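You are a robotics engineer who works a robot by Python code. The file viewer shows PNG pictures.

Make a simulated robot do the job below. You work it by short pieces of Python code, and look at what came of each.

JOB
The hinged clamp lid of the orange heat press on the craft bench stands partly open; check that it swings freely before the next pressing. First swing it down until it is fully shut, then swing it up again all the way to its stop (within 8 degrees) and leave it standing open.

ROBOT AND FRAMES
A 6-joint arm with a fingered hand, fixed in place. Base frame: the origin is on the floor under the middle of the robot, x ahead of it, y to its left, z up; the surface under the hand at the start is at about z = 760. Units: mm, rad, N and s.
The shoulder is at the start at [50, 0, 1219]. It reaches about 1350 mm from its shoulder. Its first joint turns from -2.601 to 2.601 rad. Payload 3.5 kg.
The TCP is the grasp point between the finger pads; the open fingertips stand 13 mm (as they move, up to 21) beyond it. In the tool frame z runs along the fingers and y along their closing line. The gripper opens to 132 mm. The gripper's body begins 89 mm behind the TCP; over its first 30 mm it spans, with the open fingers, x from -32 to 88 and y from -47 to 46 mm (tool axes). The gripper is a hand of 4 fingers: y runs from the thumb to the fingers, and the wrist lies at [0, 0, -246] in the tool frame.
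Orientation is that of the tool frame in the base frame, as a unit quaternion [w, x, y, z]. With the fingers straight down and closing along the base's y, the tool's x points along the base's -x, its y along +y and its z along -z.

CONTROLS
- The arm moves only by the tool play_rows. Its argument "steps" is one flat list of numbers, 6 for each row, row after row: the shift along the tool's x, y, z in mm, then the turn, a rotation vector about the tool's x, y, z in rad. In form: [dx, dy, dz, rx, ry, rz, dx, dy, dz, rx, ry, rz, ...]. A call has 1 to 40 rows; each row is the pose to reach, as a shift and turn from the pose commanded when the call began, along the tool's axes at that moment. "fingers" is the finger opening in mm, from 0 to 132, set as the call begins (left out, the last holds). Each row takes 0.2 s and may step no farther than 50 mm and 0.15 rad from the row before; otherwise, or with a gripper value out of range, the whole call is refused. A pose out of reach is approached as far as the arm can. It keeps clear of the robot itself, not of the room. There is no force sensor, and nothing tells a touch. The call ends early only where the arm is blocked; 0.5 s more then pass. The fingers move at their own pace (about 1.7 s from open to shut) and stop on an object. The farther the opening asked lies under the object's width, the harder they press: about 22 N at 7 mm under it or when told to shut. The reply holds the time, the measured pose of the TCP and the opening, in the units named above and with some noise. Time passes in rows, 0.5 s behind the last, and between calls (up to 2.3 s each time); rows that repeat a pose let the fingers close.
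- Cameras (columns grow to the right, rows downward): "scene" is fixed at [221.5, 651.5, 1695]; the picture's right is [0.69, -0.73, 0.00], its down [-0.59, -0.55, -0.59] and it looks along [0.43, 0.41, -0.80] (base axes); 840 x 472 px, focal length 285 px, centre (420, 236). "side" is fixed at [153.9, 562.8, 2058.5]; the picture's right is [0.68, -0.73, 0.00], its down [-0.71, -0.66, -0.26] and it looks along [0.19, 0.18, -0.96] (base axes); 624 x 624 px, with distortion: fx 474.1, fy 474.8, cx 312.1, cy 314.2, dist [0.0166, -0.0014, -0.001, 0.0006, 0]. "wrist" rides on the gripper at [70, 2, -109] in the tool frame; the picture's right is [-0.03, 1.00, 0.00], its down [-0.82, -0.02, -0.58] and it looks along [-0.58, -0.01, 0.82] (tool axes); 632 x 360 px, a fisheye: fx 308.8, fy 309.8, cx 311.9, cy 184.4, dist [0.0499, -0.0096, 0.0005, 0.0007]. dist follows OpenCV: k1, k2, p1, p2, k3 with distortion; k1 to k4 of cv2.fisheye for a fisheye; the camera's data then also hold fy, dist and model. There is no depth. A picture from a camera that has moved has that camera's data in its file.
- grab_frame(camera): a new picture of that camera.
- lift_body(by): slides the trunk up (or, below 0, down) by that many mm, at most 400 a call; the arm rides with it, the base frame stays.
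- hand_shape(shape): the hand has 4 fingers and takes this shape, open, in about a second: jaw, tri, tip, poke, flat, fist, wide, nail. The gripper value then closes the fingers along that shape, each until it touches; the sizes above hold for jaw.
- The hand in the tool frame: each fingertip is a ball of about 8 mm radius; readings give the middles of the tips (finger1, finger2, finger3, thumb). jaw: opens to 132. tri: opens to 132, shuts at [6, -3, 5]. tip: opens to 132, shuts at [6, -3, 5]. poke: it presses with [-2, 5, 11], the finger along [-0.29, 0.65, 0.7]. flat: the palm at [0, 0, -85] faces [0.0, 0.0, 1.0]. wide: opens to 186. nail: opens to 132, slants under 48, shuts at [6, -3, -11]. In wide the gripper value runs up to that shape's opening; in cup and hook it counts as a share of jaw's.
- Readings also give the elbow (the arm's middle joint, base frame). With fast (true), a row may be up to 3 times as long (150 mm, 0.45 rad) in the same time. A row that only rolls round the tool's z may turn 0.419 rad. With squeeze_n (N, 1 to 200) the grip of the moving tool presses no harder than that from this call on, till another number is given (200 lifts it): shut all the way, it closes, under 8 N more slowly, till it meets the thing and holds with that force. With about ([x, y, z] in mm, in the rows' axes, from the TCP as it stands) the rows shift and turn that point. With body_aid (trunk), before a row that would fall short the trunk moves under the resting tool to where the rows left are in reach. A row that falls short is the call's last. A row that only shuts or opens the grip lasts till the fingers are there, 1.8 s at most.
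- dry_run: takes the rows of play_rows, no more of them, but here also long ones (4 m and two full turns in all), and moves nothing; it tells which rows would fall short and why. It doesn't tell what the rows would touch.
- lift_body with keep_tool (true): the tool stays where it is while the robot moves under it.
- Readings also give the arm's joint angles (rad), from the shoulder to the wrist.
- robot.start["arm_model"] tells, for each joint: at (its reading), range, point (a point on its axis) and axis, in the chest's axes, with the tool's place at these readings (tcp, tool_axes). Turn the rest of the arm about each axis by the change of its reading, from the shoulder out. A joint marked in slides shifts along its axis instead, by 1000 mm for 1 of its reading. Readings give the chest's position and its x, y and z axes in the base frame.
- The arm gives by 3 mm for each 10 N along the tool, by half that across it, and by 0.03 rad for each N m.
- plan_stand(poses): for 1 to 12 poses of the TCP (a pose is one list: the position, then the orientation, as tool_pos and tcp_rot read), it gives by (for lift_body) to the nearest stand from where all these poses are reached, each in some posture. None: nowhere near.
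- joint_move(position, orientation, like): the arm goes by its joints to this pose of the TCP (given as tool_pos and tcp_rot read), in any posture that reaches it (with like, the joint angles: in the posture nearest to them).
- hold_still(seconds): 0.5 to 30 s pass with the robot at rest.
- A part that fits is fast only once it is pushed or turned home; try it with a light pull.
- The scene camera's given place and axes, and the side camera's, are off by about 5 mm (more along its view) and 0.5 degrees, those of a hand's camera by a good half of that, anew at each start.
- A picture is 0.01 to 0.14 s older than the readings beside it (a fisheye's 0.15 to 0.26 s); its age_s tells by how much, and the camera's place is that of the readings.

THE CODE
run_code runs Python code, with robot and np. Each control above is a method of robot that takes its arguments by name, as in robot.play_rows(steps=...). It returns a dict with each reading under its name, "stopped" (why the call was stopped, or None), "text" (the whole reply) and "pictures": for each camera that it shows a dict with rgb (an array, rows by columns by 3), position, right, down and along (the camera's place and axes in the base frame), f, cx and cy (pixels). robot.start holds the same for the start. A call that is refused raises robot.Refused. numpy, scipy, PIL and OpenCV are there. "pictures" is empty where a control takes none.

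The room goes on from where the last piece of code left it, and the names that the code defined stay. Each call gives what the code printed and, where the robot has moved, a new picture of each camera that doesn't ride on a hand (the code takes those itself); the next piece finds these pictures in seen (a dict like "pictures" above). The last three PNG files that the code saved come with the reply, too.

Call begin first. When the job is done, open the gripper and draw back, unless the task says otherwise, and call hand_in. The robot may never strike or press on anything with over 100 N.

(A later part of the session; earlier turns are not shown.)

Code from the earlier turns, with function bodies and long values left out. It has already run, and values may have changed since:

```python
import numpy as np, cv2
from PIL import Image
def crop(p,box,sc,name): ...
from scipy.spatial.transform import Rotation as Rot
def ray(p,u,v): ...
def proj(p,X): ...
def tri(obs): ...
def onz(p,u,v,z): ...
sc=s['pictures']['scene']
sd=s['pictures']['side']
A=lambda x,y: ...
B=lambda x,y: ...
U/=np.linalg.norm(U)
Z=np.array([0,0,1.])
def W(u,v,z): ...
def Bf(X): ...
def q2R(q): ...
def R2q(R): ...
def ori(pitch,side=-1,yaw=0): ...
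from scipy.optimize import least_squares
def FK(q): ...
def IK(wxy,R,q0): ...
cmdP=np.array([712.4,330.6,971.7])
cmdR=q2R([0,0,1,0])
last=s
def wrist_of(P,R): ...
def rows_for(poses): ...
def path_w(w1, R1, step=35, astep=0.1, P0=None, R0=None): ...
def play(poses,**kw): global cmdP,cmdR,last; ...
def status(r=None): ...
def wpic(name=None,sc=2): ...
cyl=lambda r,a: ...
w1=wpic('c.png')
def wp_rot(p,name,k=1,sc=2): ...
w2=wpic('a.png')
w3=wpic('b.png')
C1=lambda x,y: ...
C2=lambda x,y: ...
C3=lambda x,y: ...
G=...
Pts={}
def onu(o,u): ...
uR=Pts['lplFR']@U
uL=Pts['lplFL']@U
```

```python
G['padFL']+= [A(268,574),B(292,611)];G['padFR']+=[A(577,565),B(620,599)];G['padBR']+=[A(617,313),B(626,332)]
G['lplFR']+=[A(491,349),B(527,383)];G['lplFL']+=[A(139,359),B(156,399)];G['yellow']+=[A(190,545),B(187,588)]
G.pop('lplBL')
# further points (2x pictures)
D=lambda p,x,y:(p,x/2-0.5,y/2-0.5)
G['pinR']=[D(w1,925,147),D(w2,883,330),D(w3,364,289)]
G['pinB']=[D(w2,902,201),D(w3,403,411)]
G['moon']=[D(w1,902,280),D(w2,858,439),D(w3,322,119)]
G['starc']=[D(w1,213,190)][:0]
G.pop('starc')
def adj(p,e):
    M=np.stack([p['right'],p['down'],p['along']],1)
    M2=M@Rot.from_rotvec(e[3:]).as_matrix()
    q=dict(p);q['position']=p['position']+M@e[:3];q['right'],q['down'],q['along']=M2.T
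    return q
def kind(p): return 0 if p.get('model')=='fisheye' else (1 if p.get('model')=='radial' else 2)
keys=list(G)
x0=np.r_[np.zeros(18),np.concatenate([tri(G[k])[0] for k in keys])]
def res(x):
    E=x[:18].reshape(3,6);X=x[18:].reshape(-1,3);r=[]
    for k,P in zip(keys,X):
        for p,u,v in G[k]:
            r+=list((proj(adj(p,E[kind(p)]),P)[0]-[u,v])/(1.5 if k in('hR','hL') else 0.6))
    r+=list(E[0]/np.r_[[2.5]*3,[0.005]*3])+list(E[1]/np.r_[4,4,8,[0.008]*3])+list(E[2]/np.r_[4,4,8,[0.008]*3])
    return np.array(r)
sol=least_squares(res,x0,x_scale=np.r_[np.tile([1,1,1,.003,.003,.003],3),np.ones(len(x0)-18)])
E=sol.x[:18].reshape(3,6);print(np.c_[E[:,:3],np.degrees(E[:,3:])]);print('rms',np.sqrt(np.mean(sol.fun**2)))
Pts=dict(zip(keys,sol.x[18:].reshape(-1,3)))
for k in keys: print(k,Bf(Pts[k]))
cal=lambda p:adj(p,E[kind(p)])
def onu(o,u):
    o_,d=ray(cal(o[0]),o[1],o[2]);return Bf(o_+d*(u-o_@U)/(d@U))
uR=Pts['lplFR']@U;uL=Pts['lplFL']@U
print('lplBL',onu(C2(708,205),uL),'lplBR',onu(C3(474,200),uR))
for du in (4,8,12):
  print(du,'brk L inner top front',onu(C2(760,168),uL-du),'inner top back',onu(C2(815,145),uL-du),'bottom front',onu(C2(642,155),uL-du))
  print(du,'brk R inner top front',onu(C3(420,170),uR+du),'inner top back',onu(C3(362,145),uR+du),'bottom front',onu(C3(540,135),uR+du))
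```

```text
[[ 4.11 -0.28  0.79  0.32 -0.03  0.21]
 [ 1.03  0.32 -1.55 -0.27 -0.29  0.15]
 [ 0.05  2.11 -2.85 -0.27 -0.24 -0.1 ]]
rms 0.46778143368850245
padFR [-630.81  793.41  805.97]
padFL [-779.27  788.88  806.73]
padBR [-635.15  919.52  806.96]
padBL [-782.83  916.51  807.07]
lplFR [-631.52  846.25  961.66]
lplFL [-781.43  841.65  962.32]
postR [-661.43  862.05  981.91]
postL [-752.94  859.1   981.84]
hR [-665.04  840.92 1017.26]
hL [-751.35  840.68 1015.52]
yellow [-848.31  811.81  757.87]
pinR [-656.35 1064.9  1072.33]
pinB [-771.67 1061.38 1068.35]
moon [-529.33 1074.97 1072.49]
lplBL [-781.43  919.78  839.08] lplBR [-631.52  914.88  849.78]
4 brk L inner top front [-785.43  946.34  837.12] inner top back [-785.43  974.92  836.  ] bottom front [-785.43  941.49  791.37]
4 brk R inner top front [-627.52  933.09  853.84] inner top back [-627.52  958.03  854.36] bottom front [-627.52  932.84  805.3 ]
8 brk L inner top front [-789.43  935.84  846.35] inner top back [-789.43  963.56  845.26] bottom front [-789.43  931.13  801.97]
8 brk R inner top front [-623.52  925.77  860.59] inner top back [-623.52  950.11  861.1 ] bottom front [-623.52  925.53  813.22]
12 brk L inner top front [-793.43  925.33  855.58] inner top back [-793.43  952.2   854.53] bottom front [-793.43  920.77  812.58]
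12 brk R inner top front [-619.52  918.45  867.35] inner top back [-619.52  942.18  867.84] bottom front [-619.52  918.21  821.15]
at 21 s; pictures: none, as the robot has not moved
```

```python
d=(Pts['padFR']-Pts['padFL'])+(Pts['padBR']-Pts['padBL'])+(Pts['lplFR']-Pts['lplFL']);d[2]=0
U=d/np.linalg.norm(d);V=np.cross(Z,U);print(U)
for k in keys: print(k,Bf(Pts[k]))
for k,a,b in [('shelfcorner',(454,245),(336,214)),('shelfcornerb',(454,253),(336,221))]:
    X,e=tri([(cal(sc),*a),(cal(sd),*b)]);print(k,Bf(X),e)
hc=Bf((Pts['hR']+Pts['hL'])/2);u0=(Pts['postR']+Pts['postL'])@U/2;print(hc,u0)
def lift(by,**kw):
    global cmdP,last
    r=robot.lift_body(by=float(by),**kw);last=r
    cmdP=cmdP+np.array([0,0,by]);
    if r['stopped']: print('STOPPED',r['text'])
    return r
def tow(u,v,p,side=1):
    return W(u,v-246*np.cos(np.radians(p)),0),ori(p,side)
play(path_w(*tow(u0,hc[1]-120,45)),fingers=90);status()
for by in (-3,-5,-5,-2):
    lift(by);status()
print(last['text'])
```

```text
[ 0.71 -0.71  0.  ]
padFR [-608.98  810.28  805.97]
padFL [-757.51  809.79  806.73]
padBR [-609.89  936.46  806.96]
padBL [-757.6   937.48  807.07]
lplFR [-608.25  863.13  961.66]
lplFL [-758.24  862.6   962.32]
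postR [-637.73  879.73  981.91]
postL [-729.28  879.27  981.84]
hR [-641.91  858.7  1017.26]
hL [-728.19  860.81 1015.52]
yellow [-825.9   834.6   757.87]
pinR [-627.12 1082.37 1072.33]
pinB [-742.5  1081.98 1068.35]
moon [-499.87 1088.98 1072.49]
shelfcorner [-235.73  907.96 1261.6 ] [1.2612300322814736, 1.2612300322816776]
shelfcornerb [-234.68  903.46 1241.61] [0.8264926010752414, 0.8264926010750805]
[-685.05  859.76 1016.39] -683.5022910231927
t 23.2 bench [-683.28  741.41 1044.4 ] err [0.23 1.65 0.65] roterr [0.2 0.3 0.1] w 90.2 chest 1218.5 None
t 23.8 bench [-684.48  740.77 1042.3 ] err [-0.97  1.01  1.55] roterr [-0.1  0.1  0.1] w 90.2 chest 1216.0 None
t 24.4 bench [-683.7  740.7 1036.2] err [-0.2   0.94  0.45] roterr [-0.1  0.1  0.1] w 90.2 chest 1209.6 None
t 25.2 bench [-684.33  740.06 1032.2 ] err [-0.83  0.3   1.45] roterr [-0.1  0.1  0.1] w 90.2 chest 1206.9 None
t 25.9 bench [-683.63  740.49 1028.2 ] err [-0.13  0.73 -0.55] roterr [-0.1  0.1  0.1] w 90.2 chest 1203.0 None
t: 25.9
tool_pos: [42.7, 1006.9, 1028.2]
tcp_rot: [-0.353, 0.853, -0.356, 0.147]
width: 90.2
shape: jaw
fingertips: [[18.4, 52.7, 5.0], [-18.0, 52.9, 5.2], [-17.7, -53.0, 5.8], [17.0, -52.9, 5.7]]
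joint angles: [-1.719, 0.0, 0.206, 0.209, -0.679, -1.14, -2.049]
elbow: [-69.6, 785.1, 1201.0]
trunk travel left (down, up): [-869.0, 101.0]
chest position: [-1.2, 0.2, 1203.0]
chest axes: [[1.0, 0.0, 0.0], [0.0, 1.0, -0.0001], [0.0, 0.0001, 1.0]]
at 26 s; pictures: scene, side
```

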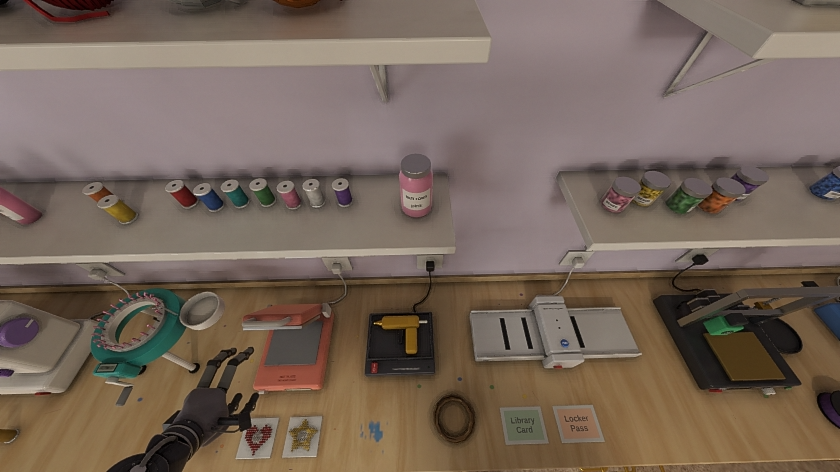

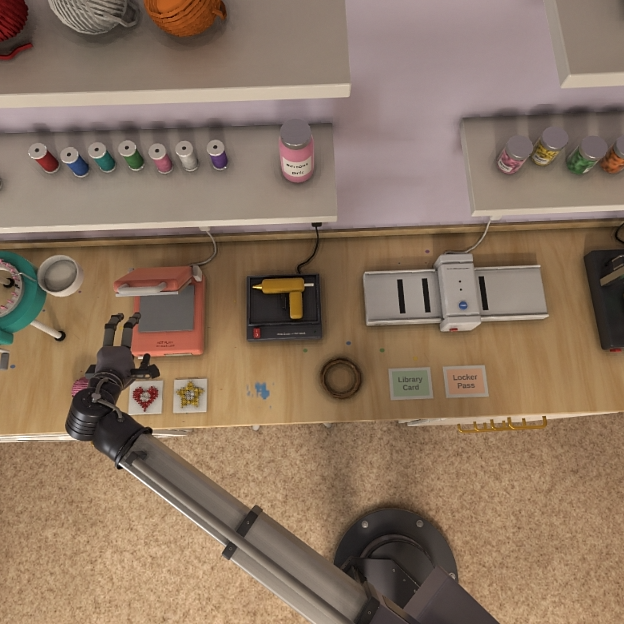

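```python
from PIL import ImageDraw
def overlay(p,pts,name,sc=2,box=None):
    im=Image.fromarray(p['rgb']);
    if box: im=im.crop(box)
    ox,oy=(box[:2] if box else (0,0))
    im=im.resize((im.width*sc,im.height*sc),Image.BICUBIC);dr=ImageDraw.Draw(im)
    for P in pts:
        u,v=proj(cal(p),P)[0];x=(u-ox+0.5)*sc;y=(v-oy+0.5)*sc
        dr.ellipse([x-3,y-3,x+3,y+3],outline=(0,255,0))
    im.save(name)
lift(hc[2]-cmdP[2]);robot.hold_still(seconds=0.5)
w4=wpic();overlay(w4,list(Pts.values()),'a.png')
play(path_w(*tow(u0,hc[1]-45,45),step=15));robot.hold_still(seconds=0.5);status()
def tips(r=None):
    r=r or last
    return [np.array(r['tool_pos'])+q2R(r['tcp_rot']).apply(t) for t in r['fingertips']]
w5=wpic();overlay(w5,list(Pts.values())+tips(),'b.png')
```

```text
t 28.6 bench [-684.45  816.08 1018.4 ] err [-0.95  1.32  2.01] roterr [-0.1  0.2  0.1] w 90.2 chest 1191.2 None
at 29 s; pictures: scene, side, a.png, b.png
```

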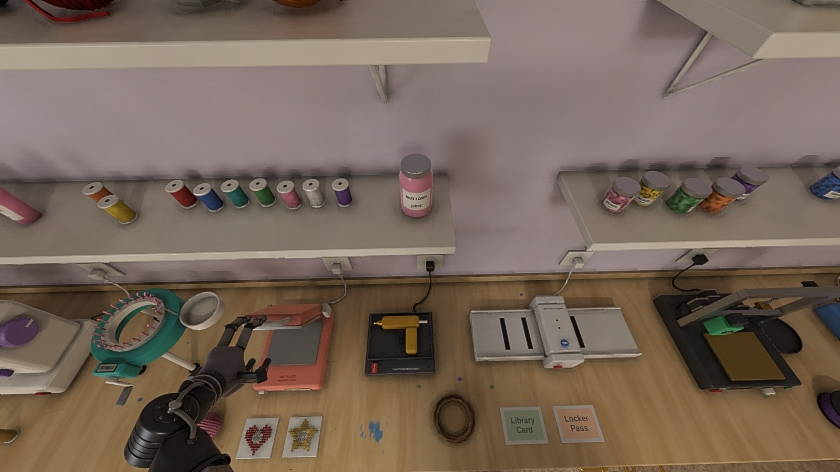

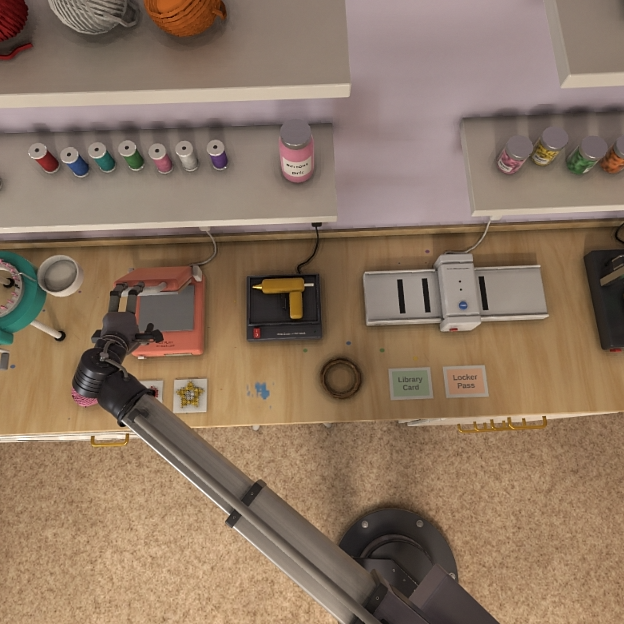

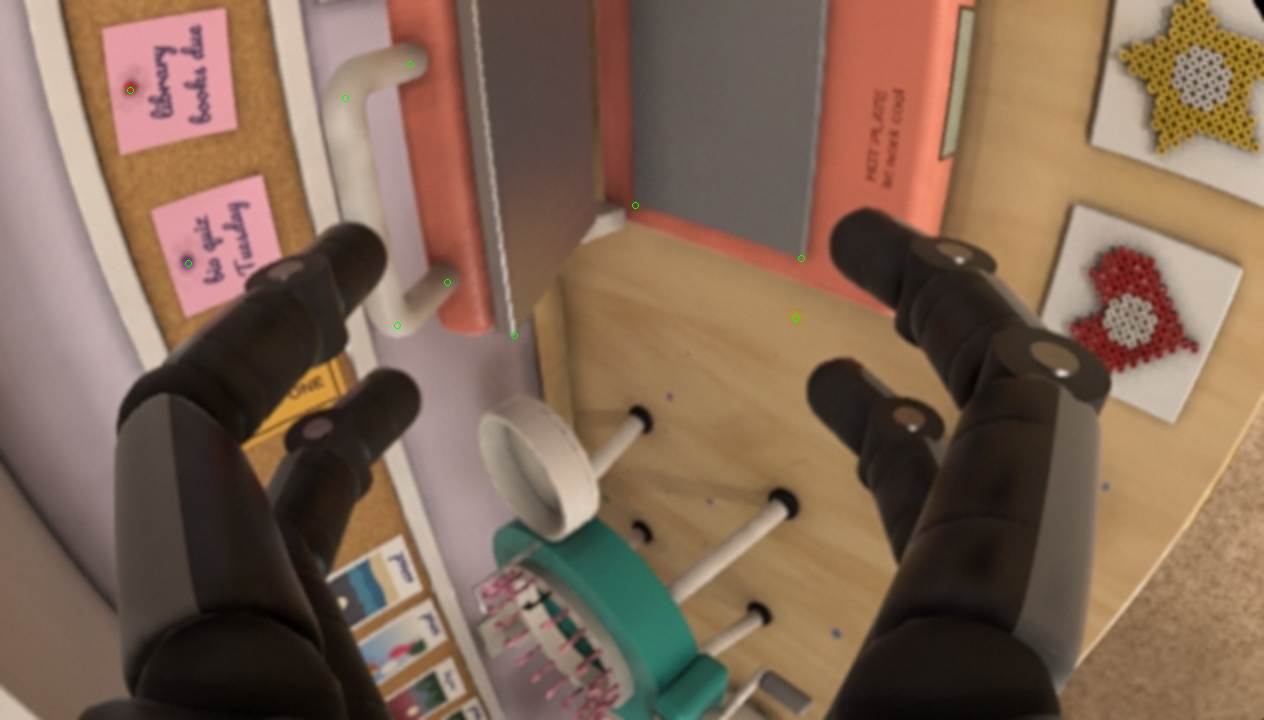

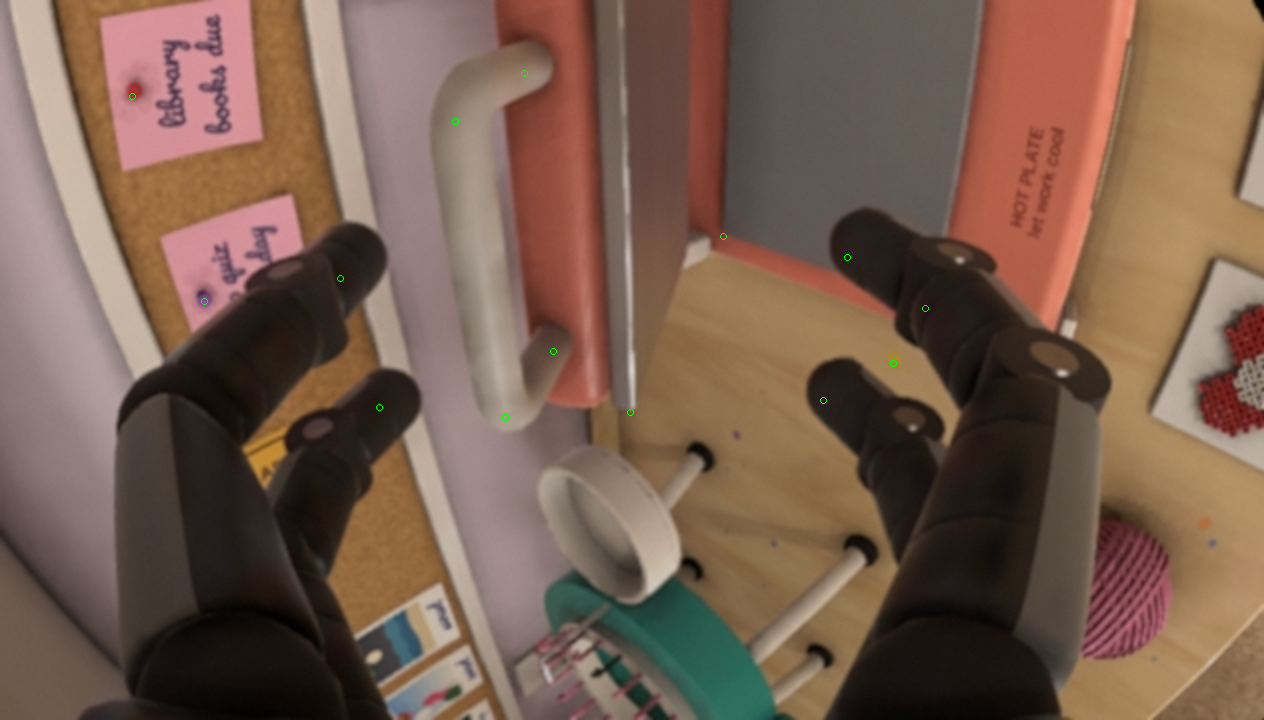

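```python
play(path_w(*tow(u0,hc[1]-1,45),step=10));
lift(-1)
play([(cmdP,cmdR)]*4,fingers=32);last=robot.hold_still(seconds=0.5);status();print(last['fingertips'])
w6=wpic();overlay(w6,list(Pts.values())+tips(),'b.png')
```

```text
t 33.6 bench [-682.79  859.29 1016.8 ] err [0.71 0.53 1.41] roterr [-0.   0.1  0.2] w 31.0 chest 1191.2 None
[[18.7, 24.1, 5.0], [-17.8, 23.4, 5.3], [-17.9, -23.6, 4.9], [17.9, -24.1, 4.9]]
at 34 s; pictures: scene, side, b.png
```

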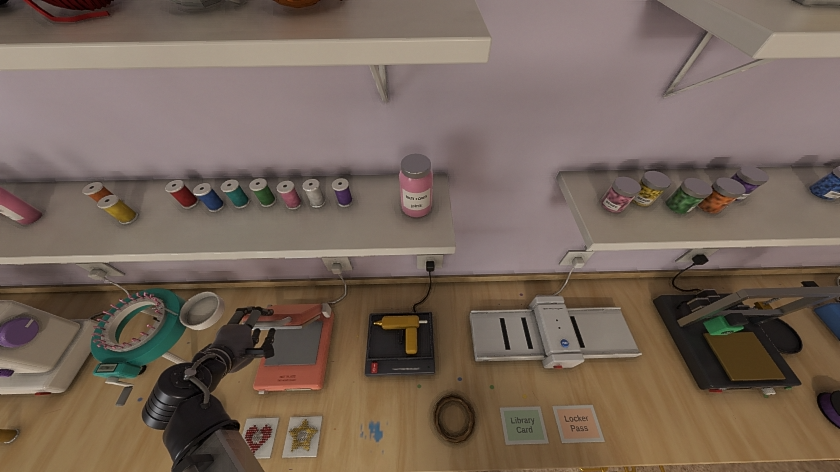

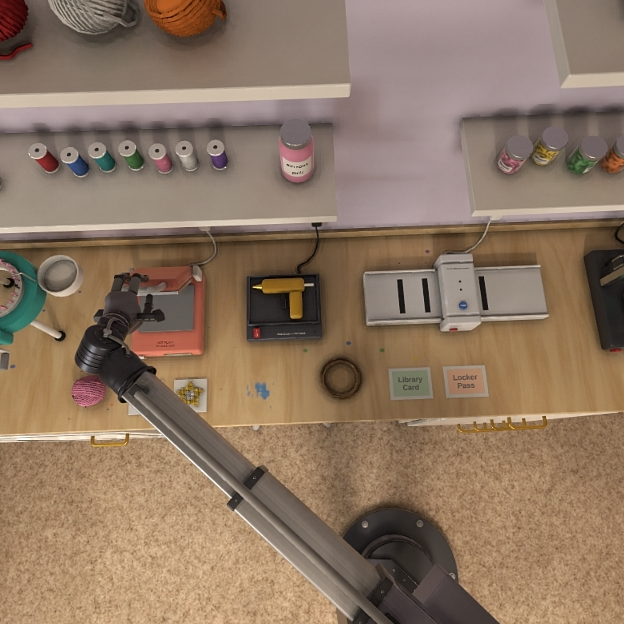

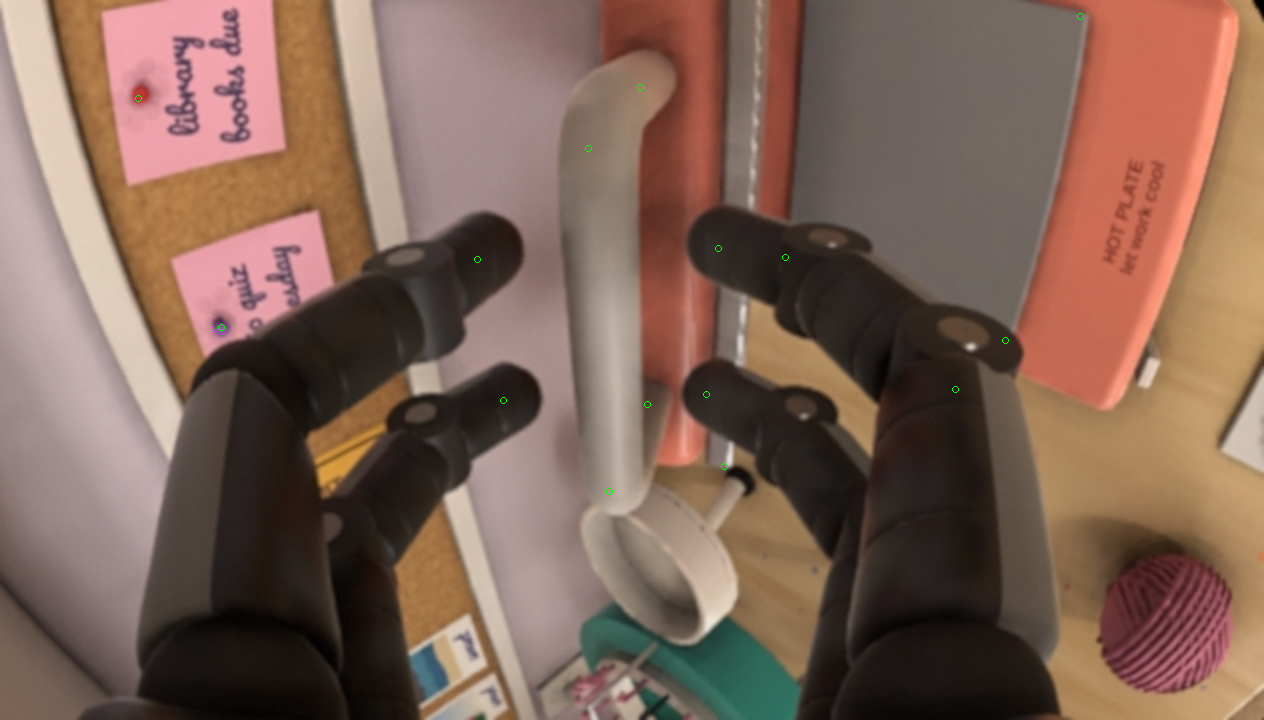

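```python
def meas(n=4):
    Ps=[];T=[];Ws=[];Rs=[]
    global last
    for i in range(n):
        r=robot.hold_still(seconds=0.5);last=r
        Ps.append(r['tool_pos']);T.append(r['fingertips']);Ws.append(r['width']);Rs.append((cmdR.inv()*q2R(r['tcp_rot'])).as_rotvec())
    P=np.mean(Ps,0);T=np.mean(T,0)
    print('t',r['t'],'P',Bf(P),'err',Bf(P-cmdP),'errtool',cmdR.inv().apply(P-cmdP),'rot',np.degrees(np.mean(Rs,0)),'w %.1f'%np.mean(Ws),'tips y',T[:,1],'z',T[:,2])
    return P,T
play(path_w(*tow(u0,hc[1]-2.5,45),step=10));lift(1)
meas(6)
play([(cmdP,cmdR)]*6,fingers=0,squeeze_n=18);meas(6)
w7=wpic();overlay(w7,list(Pts.values())+tips(),'b.png')
```

```text
t 37.8 P [-682.87  857.51 1016.8 ] err [0.63 0.25 0.41] errtool [ 0.63 -0.46 -0.11] rot [0.13 0.16 0.15] w 31.0 tips y [ 24.1  23.4 -23.6 -24.1] z [5.  5.3 4.9 4.9]
t 43.0 P [-684.21  863.52 1014.3 ] err [-0.71  6.27 -2.09] errtool [-0.71 -2.95  5.91] rot [-0.11  0.22  0.07] w 1.5 tips y [ 6.   6.2 -2.3 -4.2] z [3.6 4.  3.2 3.2]
at 43 s; pictures: scene, side, b.png
```

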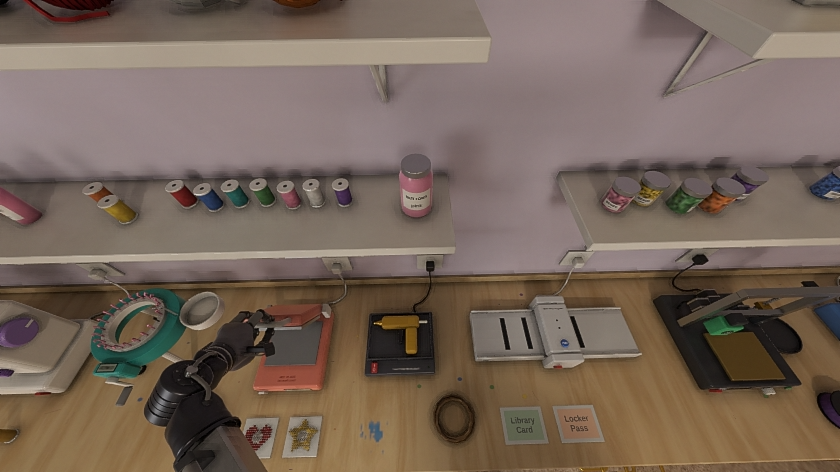

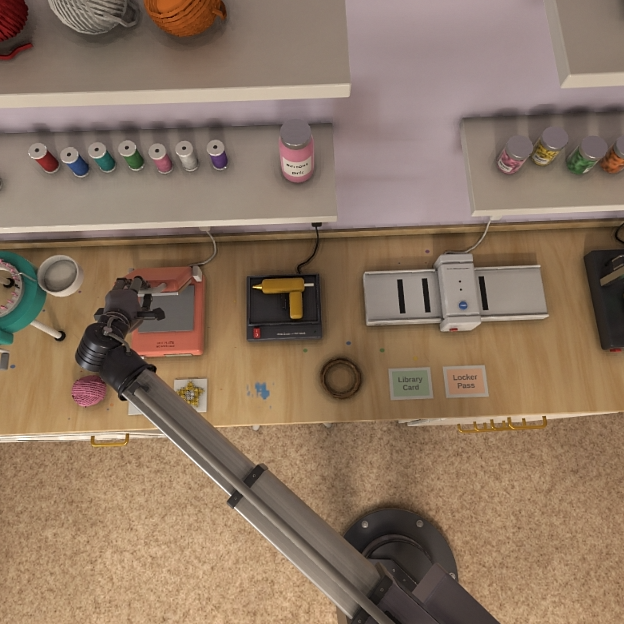

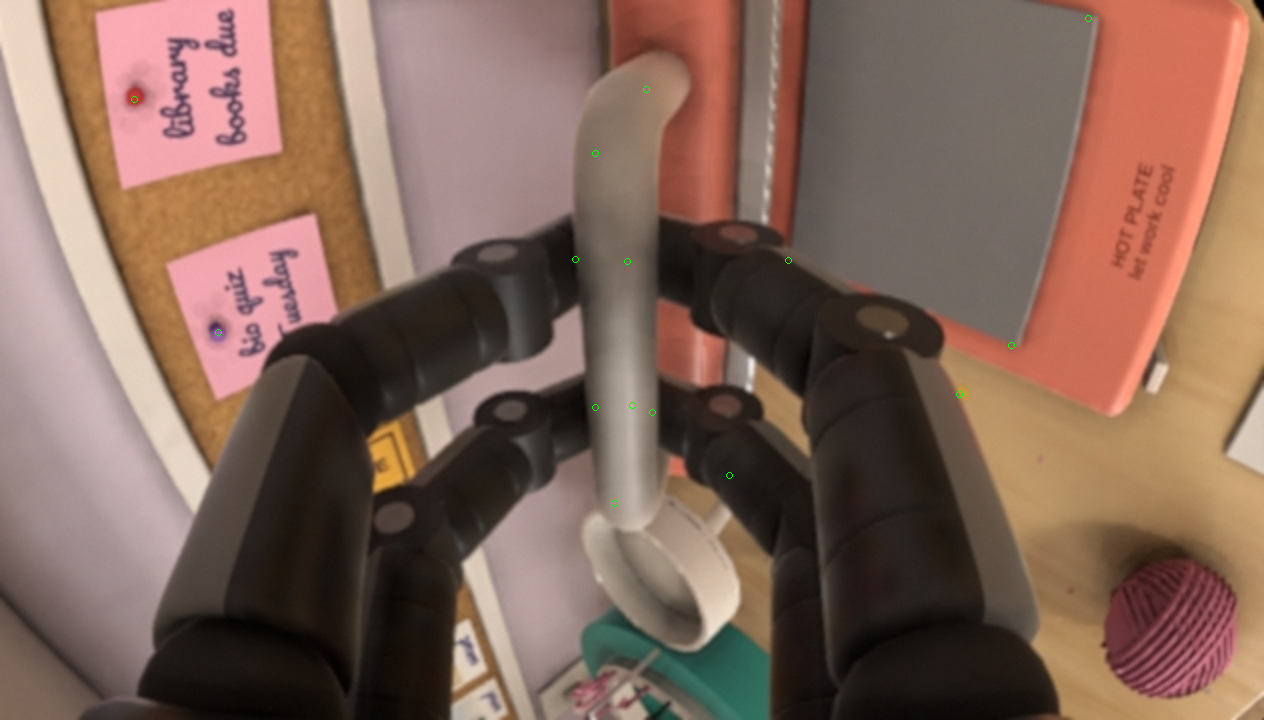

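```python
play([(cmdP,cmdR)]*5,fingers=30);meas(4)
w8=wpic();overlay(w8,list(Pts.values())+tips(),'b.png')
def planefit(obs):
    A_=[];b_=[]
    for p,u,v in obs:
        o,d=ray(cal(p),u,v);o=Bf(o);d=Bf(d);n=np.array([d[2],-d[1]]);n/=np.linalg.norm(n)
        A_.append(n);b_.append(n@o[1:])
    A_=np.array(A_);b_=np.array(b_);x=np.linalg.lstsq(A_,b_,rcond=None)[0];return x,A_@x-b_
obs=[D(w4,352,150),D(w4,360,200),D(w5,470,180),D(w5,485,280),D(w5,497,360),D(w6,601,230),D(w6,606,330),D(w6,611,430),C1(1252,150),C1(1243,380),C2(1107,680),C2(1099,820),C3(116,750),C3(130,880)]
print(planefit(obs));print(planefit(obs[:8]))
```

```text
t 47.2 P [-684.29  857.81 1017.1 ] err [-0.79  0.56  0.71] errtool [-0.79 -0.89 -0.11] rot [ 0.01  0.14 -0.01] w 30.8 tips y [ 23.4  22.6 -23.9 -23.2] z [4.6 5.5 5.4 5.2]
(array([ 852.13, 1021.06]), array([-0.4 ,  0.36, -1.4 , -1.42, -1.1 ,  0.21,  0.28,  0.43,  0.61,
        0.53,  0.89,  0.4 ,  0.25,  0.39]))
(array([ 853.31, 1019.87]), array([ 0.33,  1.09, -0.95, -0.98, -0.65,  0.31,  0.38,  0.53]))
at 47 s; pictures: scene, side, b.png
```

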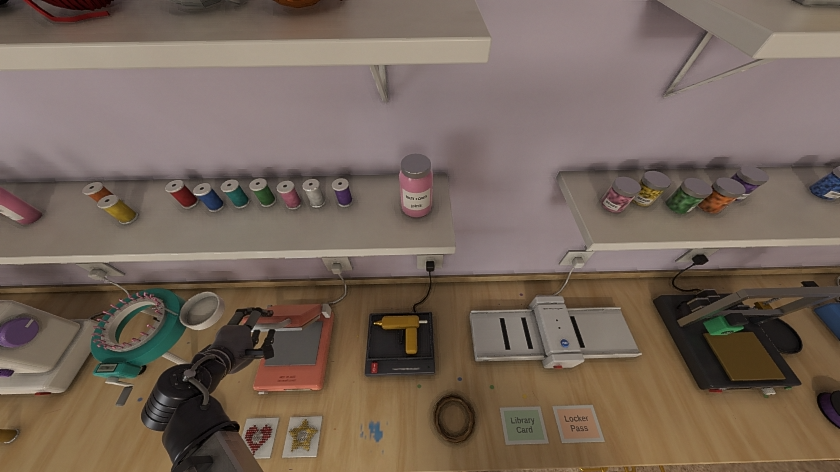

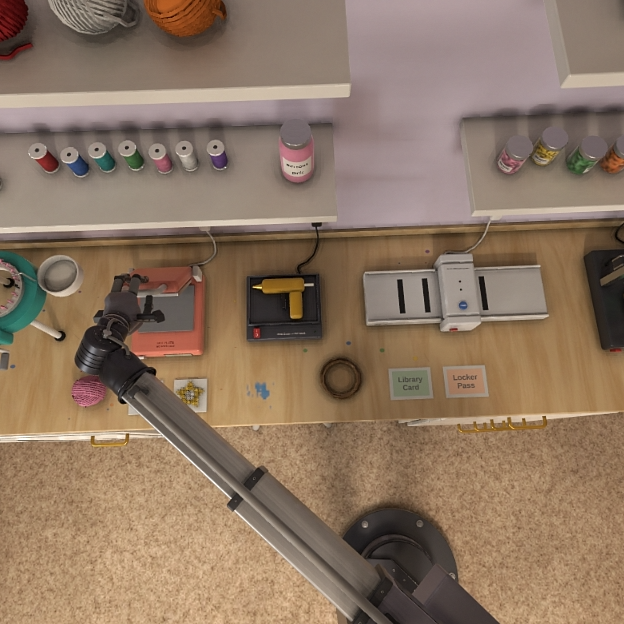

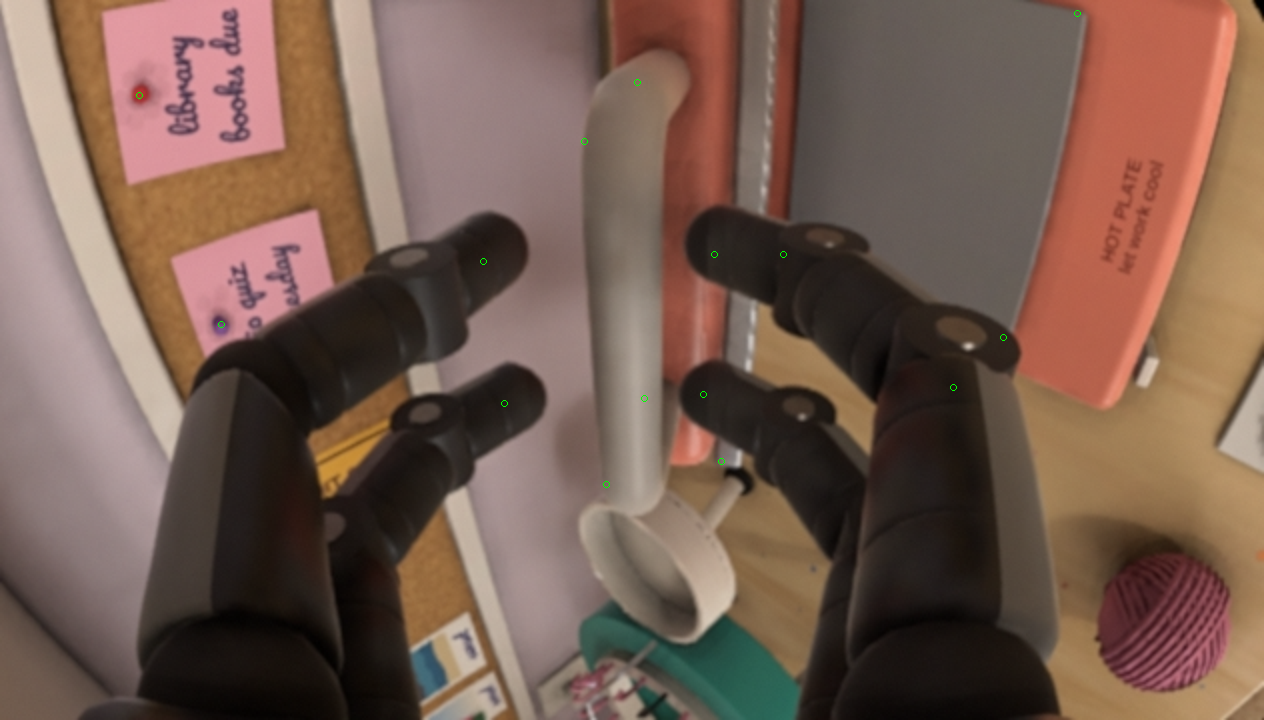

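```python
play(path_w(*tow(u0,845.6,45),step=10));lift(1020.4-cmdP[2]);meas(3)
play([(cmdP,cmdR)]*6,fingers=8,squeeze_n=18);meas(6)
w9=wpic();overlay(w9,tips(),'b.png')
```

```text
t 50.1 P [-684.39  847.05 1020.73] err [-0.88  1.45  0.33] errtool [-0.88 -1.26  0.79] rot [ 0.01  0.14 -0.01] w 30.8 tips y [ 23.4  22.6 -23.9 -23.2] z [4.6 5.5 5.4 5.2]
t 55.8 P [-682.16  847.54 1020.37] err [ 1.34  1.94 -0.03] errtool [ 1.34 -1.35  1.39] rot [0.01 0.24 0.23] w 13.8 tips y [ 12.2  12.  -11.9 -12.5] z [4.1 3.5 4.1 3.7]
at 56 s; pictures: scene, side, b.png
```

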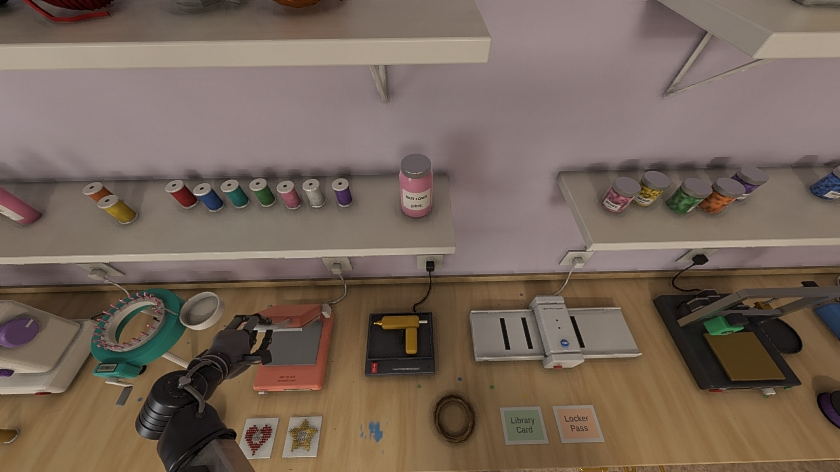

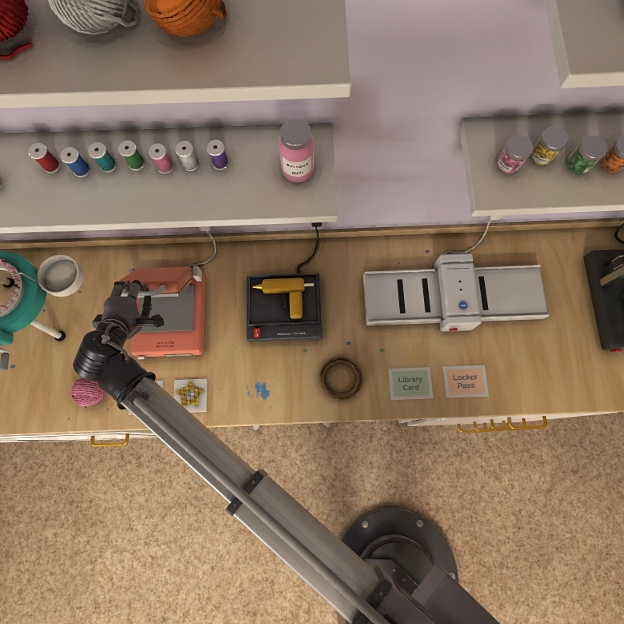

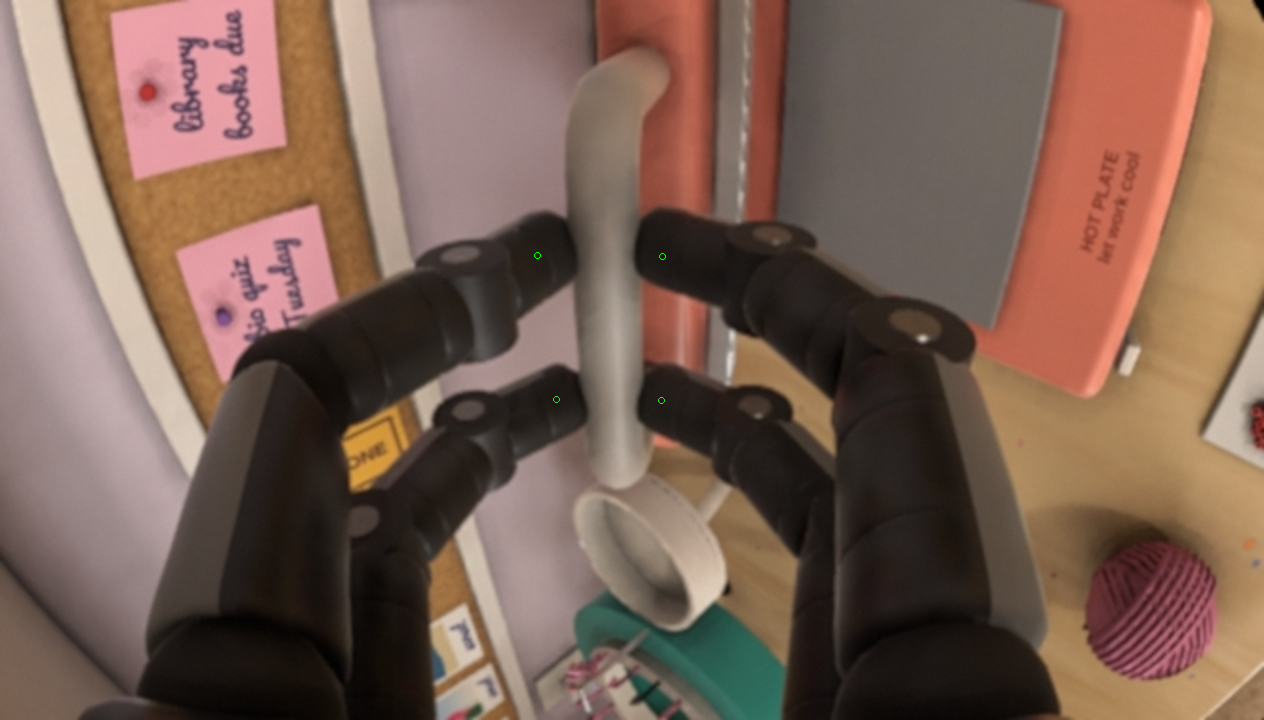

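```python
Hv,Hz=964.,838.
pitch=45.
def Gc():
    g=Bf(cmdP+4*cmdR.apply([0,0,1]));return g[1],g[2]
def polar():
    v,z=Gc();return np.degrees(np.arctan2(z-Hz,Hv-v)),np.hypot(z-Hz,Hv-v)
def goV(v,**kw):
    dv=v-Gc()[0];P=cmdP+dv*V
    return play([(P,cmdR)],**kw)
def stair(th1,R1=None,dth=1.5,log=True):
    th0,R0=polar();R1=R0 if R1 is None else R1
    n=max(1,int(np.ceil(abs(th1-th0)/dth)))
    f=lambda t:(Hv-(R0+(R1-R0)*t)*np.cos(np.radians(th0+(th1-th0)*t)),Hz+(R0+(R1-R0)*t)*np.sin(np.radians(th0+(th1-th0)*t)))
    for k in range(n):
        r=goV(f((k+.5)/n)[0])
        if r['stopped']: return False
        r=lift(f((k+1)/n)[1]-Gc()[1])
        if r['stopped']: return False
        e=cmdR.inv().apply(np.array(r['tool_pos'])-cmdP)
        if log: print('th %.1f'%(th0+(th1-th0)*(k+1)/n),'errtool',e,'w',r['width'])
        if np.linalg.norm(e)>6 or r['width']<9.5: print('check');return False
    goV(f(1)[0]);return True
print(polar())
stair(42);meas(2);print(polar())
w10=wpic();overlay(w10,tips(),'b.png')
```

```text
(np.float64(57.23482341839553), np.float64(213.5479764403134))
th 55.8 errtool [ 0.82 -2.08  0.03] w 13.8
th 54.5 errtool [ 0.69 -2.03 -0.08] w 13.7
th 53.1 errtool [ 0.27 -4.02  0.28] w 13.7
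th 51.7 errtool [-0.21 -3.14 -0.11] w 13.8
th 50.3 errtool [ 0.36 -4.13 -0.17] w 14.3
th 48.9 errtool [ 0.94 -4.55 -0.38] w 14.1
th 47.5 errtool [ 0.74 -1.73 -0.15] w 14.2
th 46.2 errtool [ 2.45 -2.33 -1.56] w 13.6
th 44.8 errtool [ 0.26 -2.12 -0.39] w 13.7
th 43.4 errtool [ 0.56 -1.75 -1.48] w 13.7
th 42.0 errtool [-0.43 -2.27 -0.39] w 13.7
t 70.1 P [-683.93  805.12  985.5 ] err [-0.43  2.64  1.78] errtool [-0.43 -3.13  0.61] rot [0.28 0.18 0.03] w 13.7 tips y [ 12.2  12.6 -10.8 -12.6] z [4.1 3.9 4.  3.3]
(np.float64(41.99999999999997), np.float64(213.54797644031342))
at 70 s; pictures: scene, side, b.png
```

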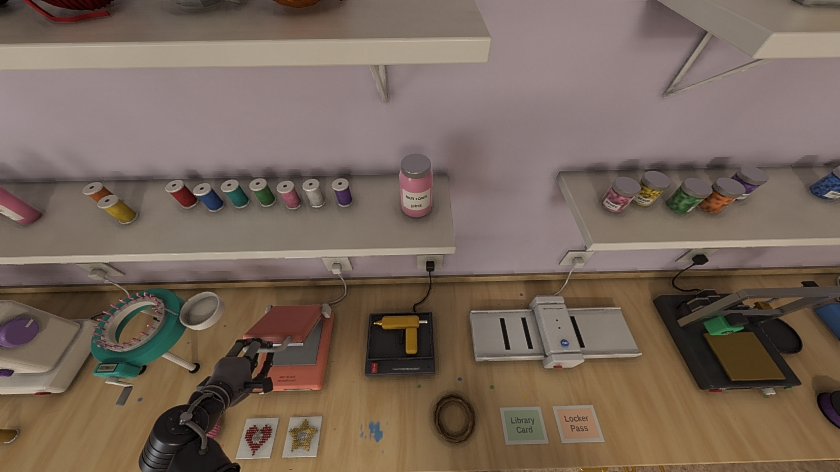

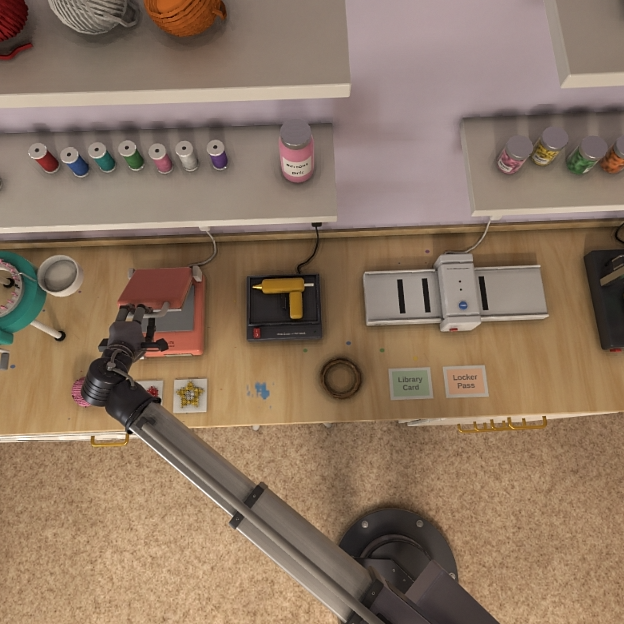

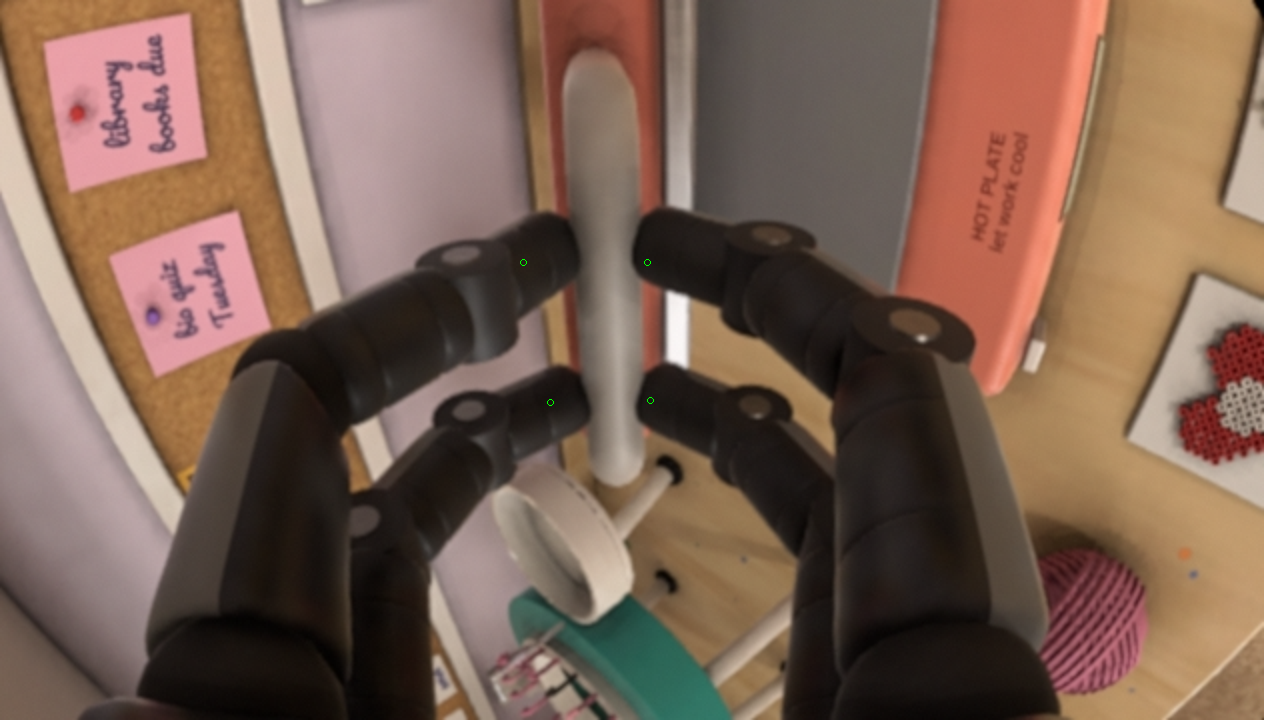

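```python
ok=stair(26,log=True);meas(1)
w11=wpic();overlay(w11,[],'a.png')
if ok:
    stair(12,dth=2);meas(2)
print(polar())
w12=wpic();overlay(w12,[],'b.png')
```

```text
th 40.5 errtool [ 0.86 -1.43 -1.34] w 13.6
th 39.1 errtool [-0.62 -1.11 -1.74] w 13.7
th 37.6 errtool [ 0.45 -1.13 -2.22] w 13.7
th 36.2 errtool [ 1.95 -0.49 -3.19] w 13.9
th 34.7 errtool [ 1.18 -0.22 -3.91] w 13.6
th 33.3 errtool [ 0.41 -0.41 -3.43] w 13.5
th 31.8 errtool [ 0.84  1.13 -4.08] w 13.5
th 30.4 errtool [ 1.06  0.81 -2.26] w 13.4
th 28.9 errtool [ 0.15  1.35 -3.95] w 13.3
th 27.5 errtool [ 0.93  0.76 -4.32] w 13.3
th 26.0 errtool [ 0.8   1.63 -3.12] w 13.3
t 83.8 P [-682.7   766.94  935.6 ] err [ 0.8  -2.3   1.16] errtool [ 0.8   0.81 -2.44] rot [0.09 0.06 0.19] w 14.0 tips y [ 10.9  11.8 -10.8 -12. ] z [4.6 2.8 4.3 2.8]
th 24.3 errtool [ 2.22 -0.26 -3.51] w 13.2
th 22.5 errtool [ 0.81  1.49 -2.98] w 13.1
th 20.8 errtool [ 1.1   0.72 -3.42] w 13.1
th 19.0 errtool [ 0.82  0.35 -3.53] w 13.1
th 17.3 errtool [ 1.61  1.15 -3.62] w 13.2
th 15.5 errtool [ 2.03  0.71 -3.12] w 13.1
th 13.8 errtool [ 2.82  2.2  -3.07] w 13.7
th 12.0 errtool [ 3.17  1.26 -2.91] w 12.9
t 94.5 P [-680.22  749.8   886.2 ] err [ 3.28 -2.49  0.97] errtool [ 3.28  1.08 -2.45] rot [-0.19  0.03  0.15] w 13.7 tips y [ 12.3   11.7  -10.8  -10.45] z [3.6  4.2  4.3  3.85]
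(np.float64(11.999999999999988), np.float64(213.54797644031345))
at 95 s; pictures: scene, side, a.png, b.png
```

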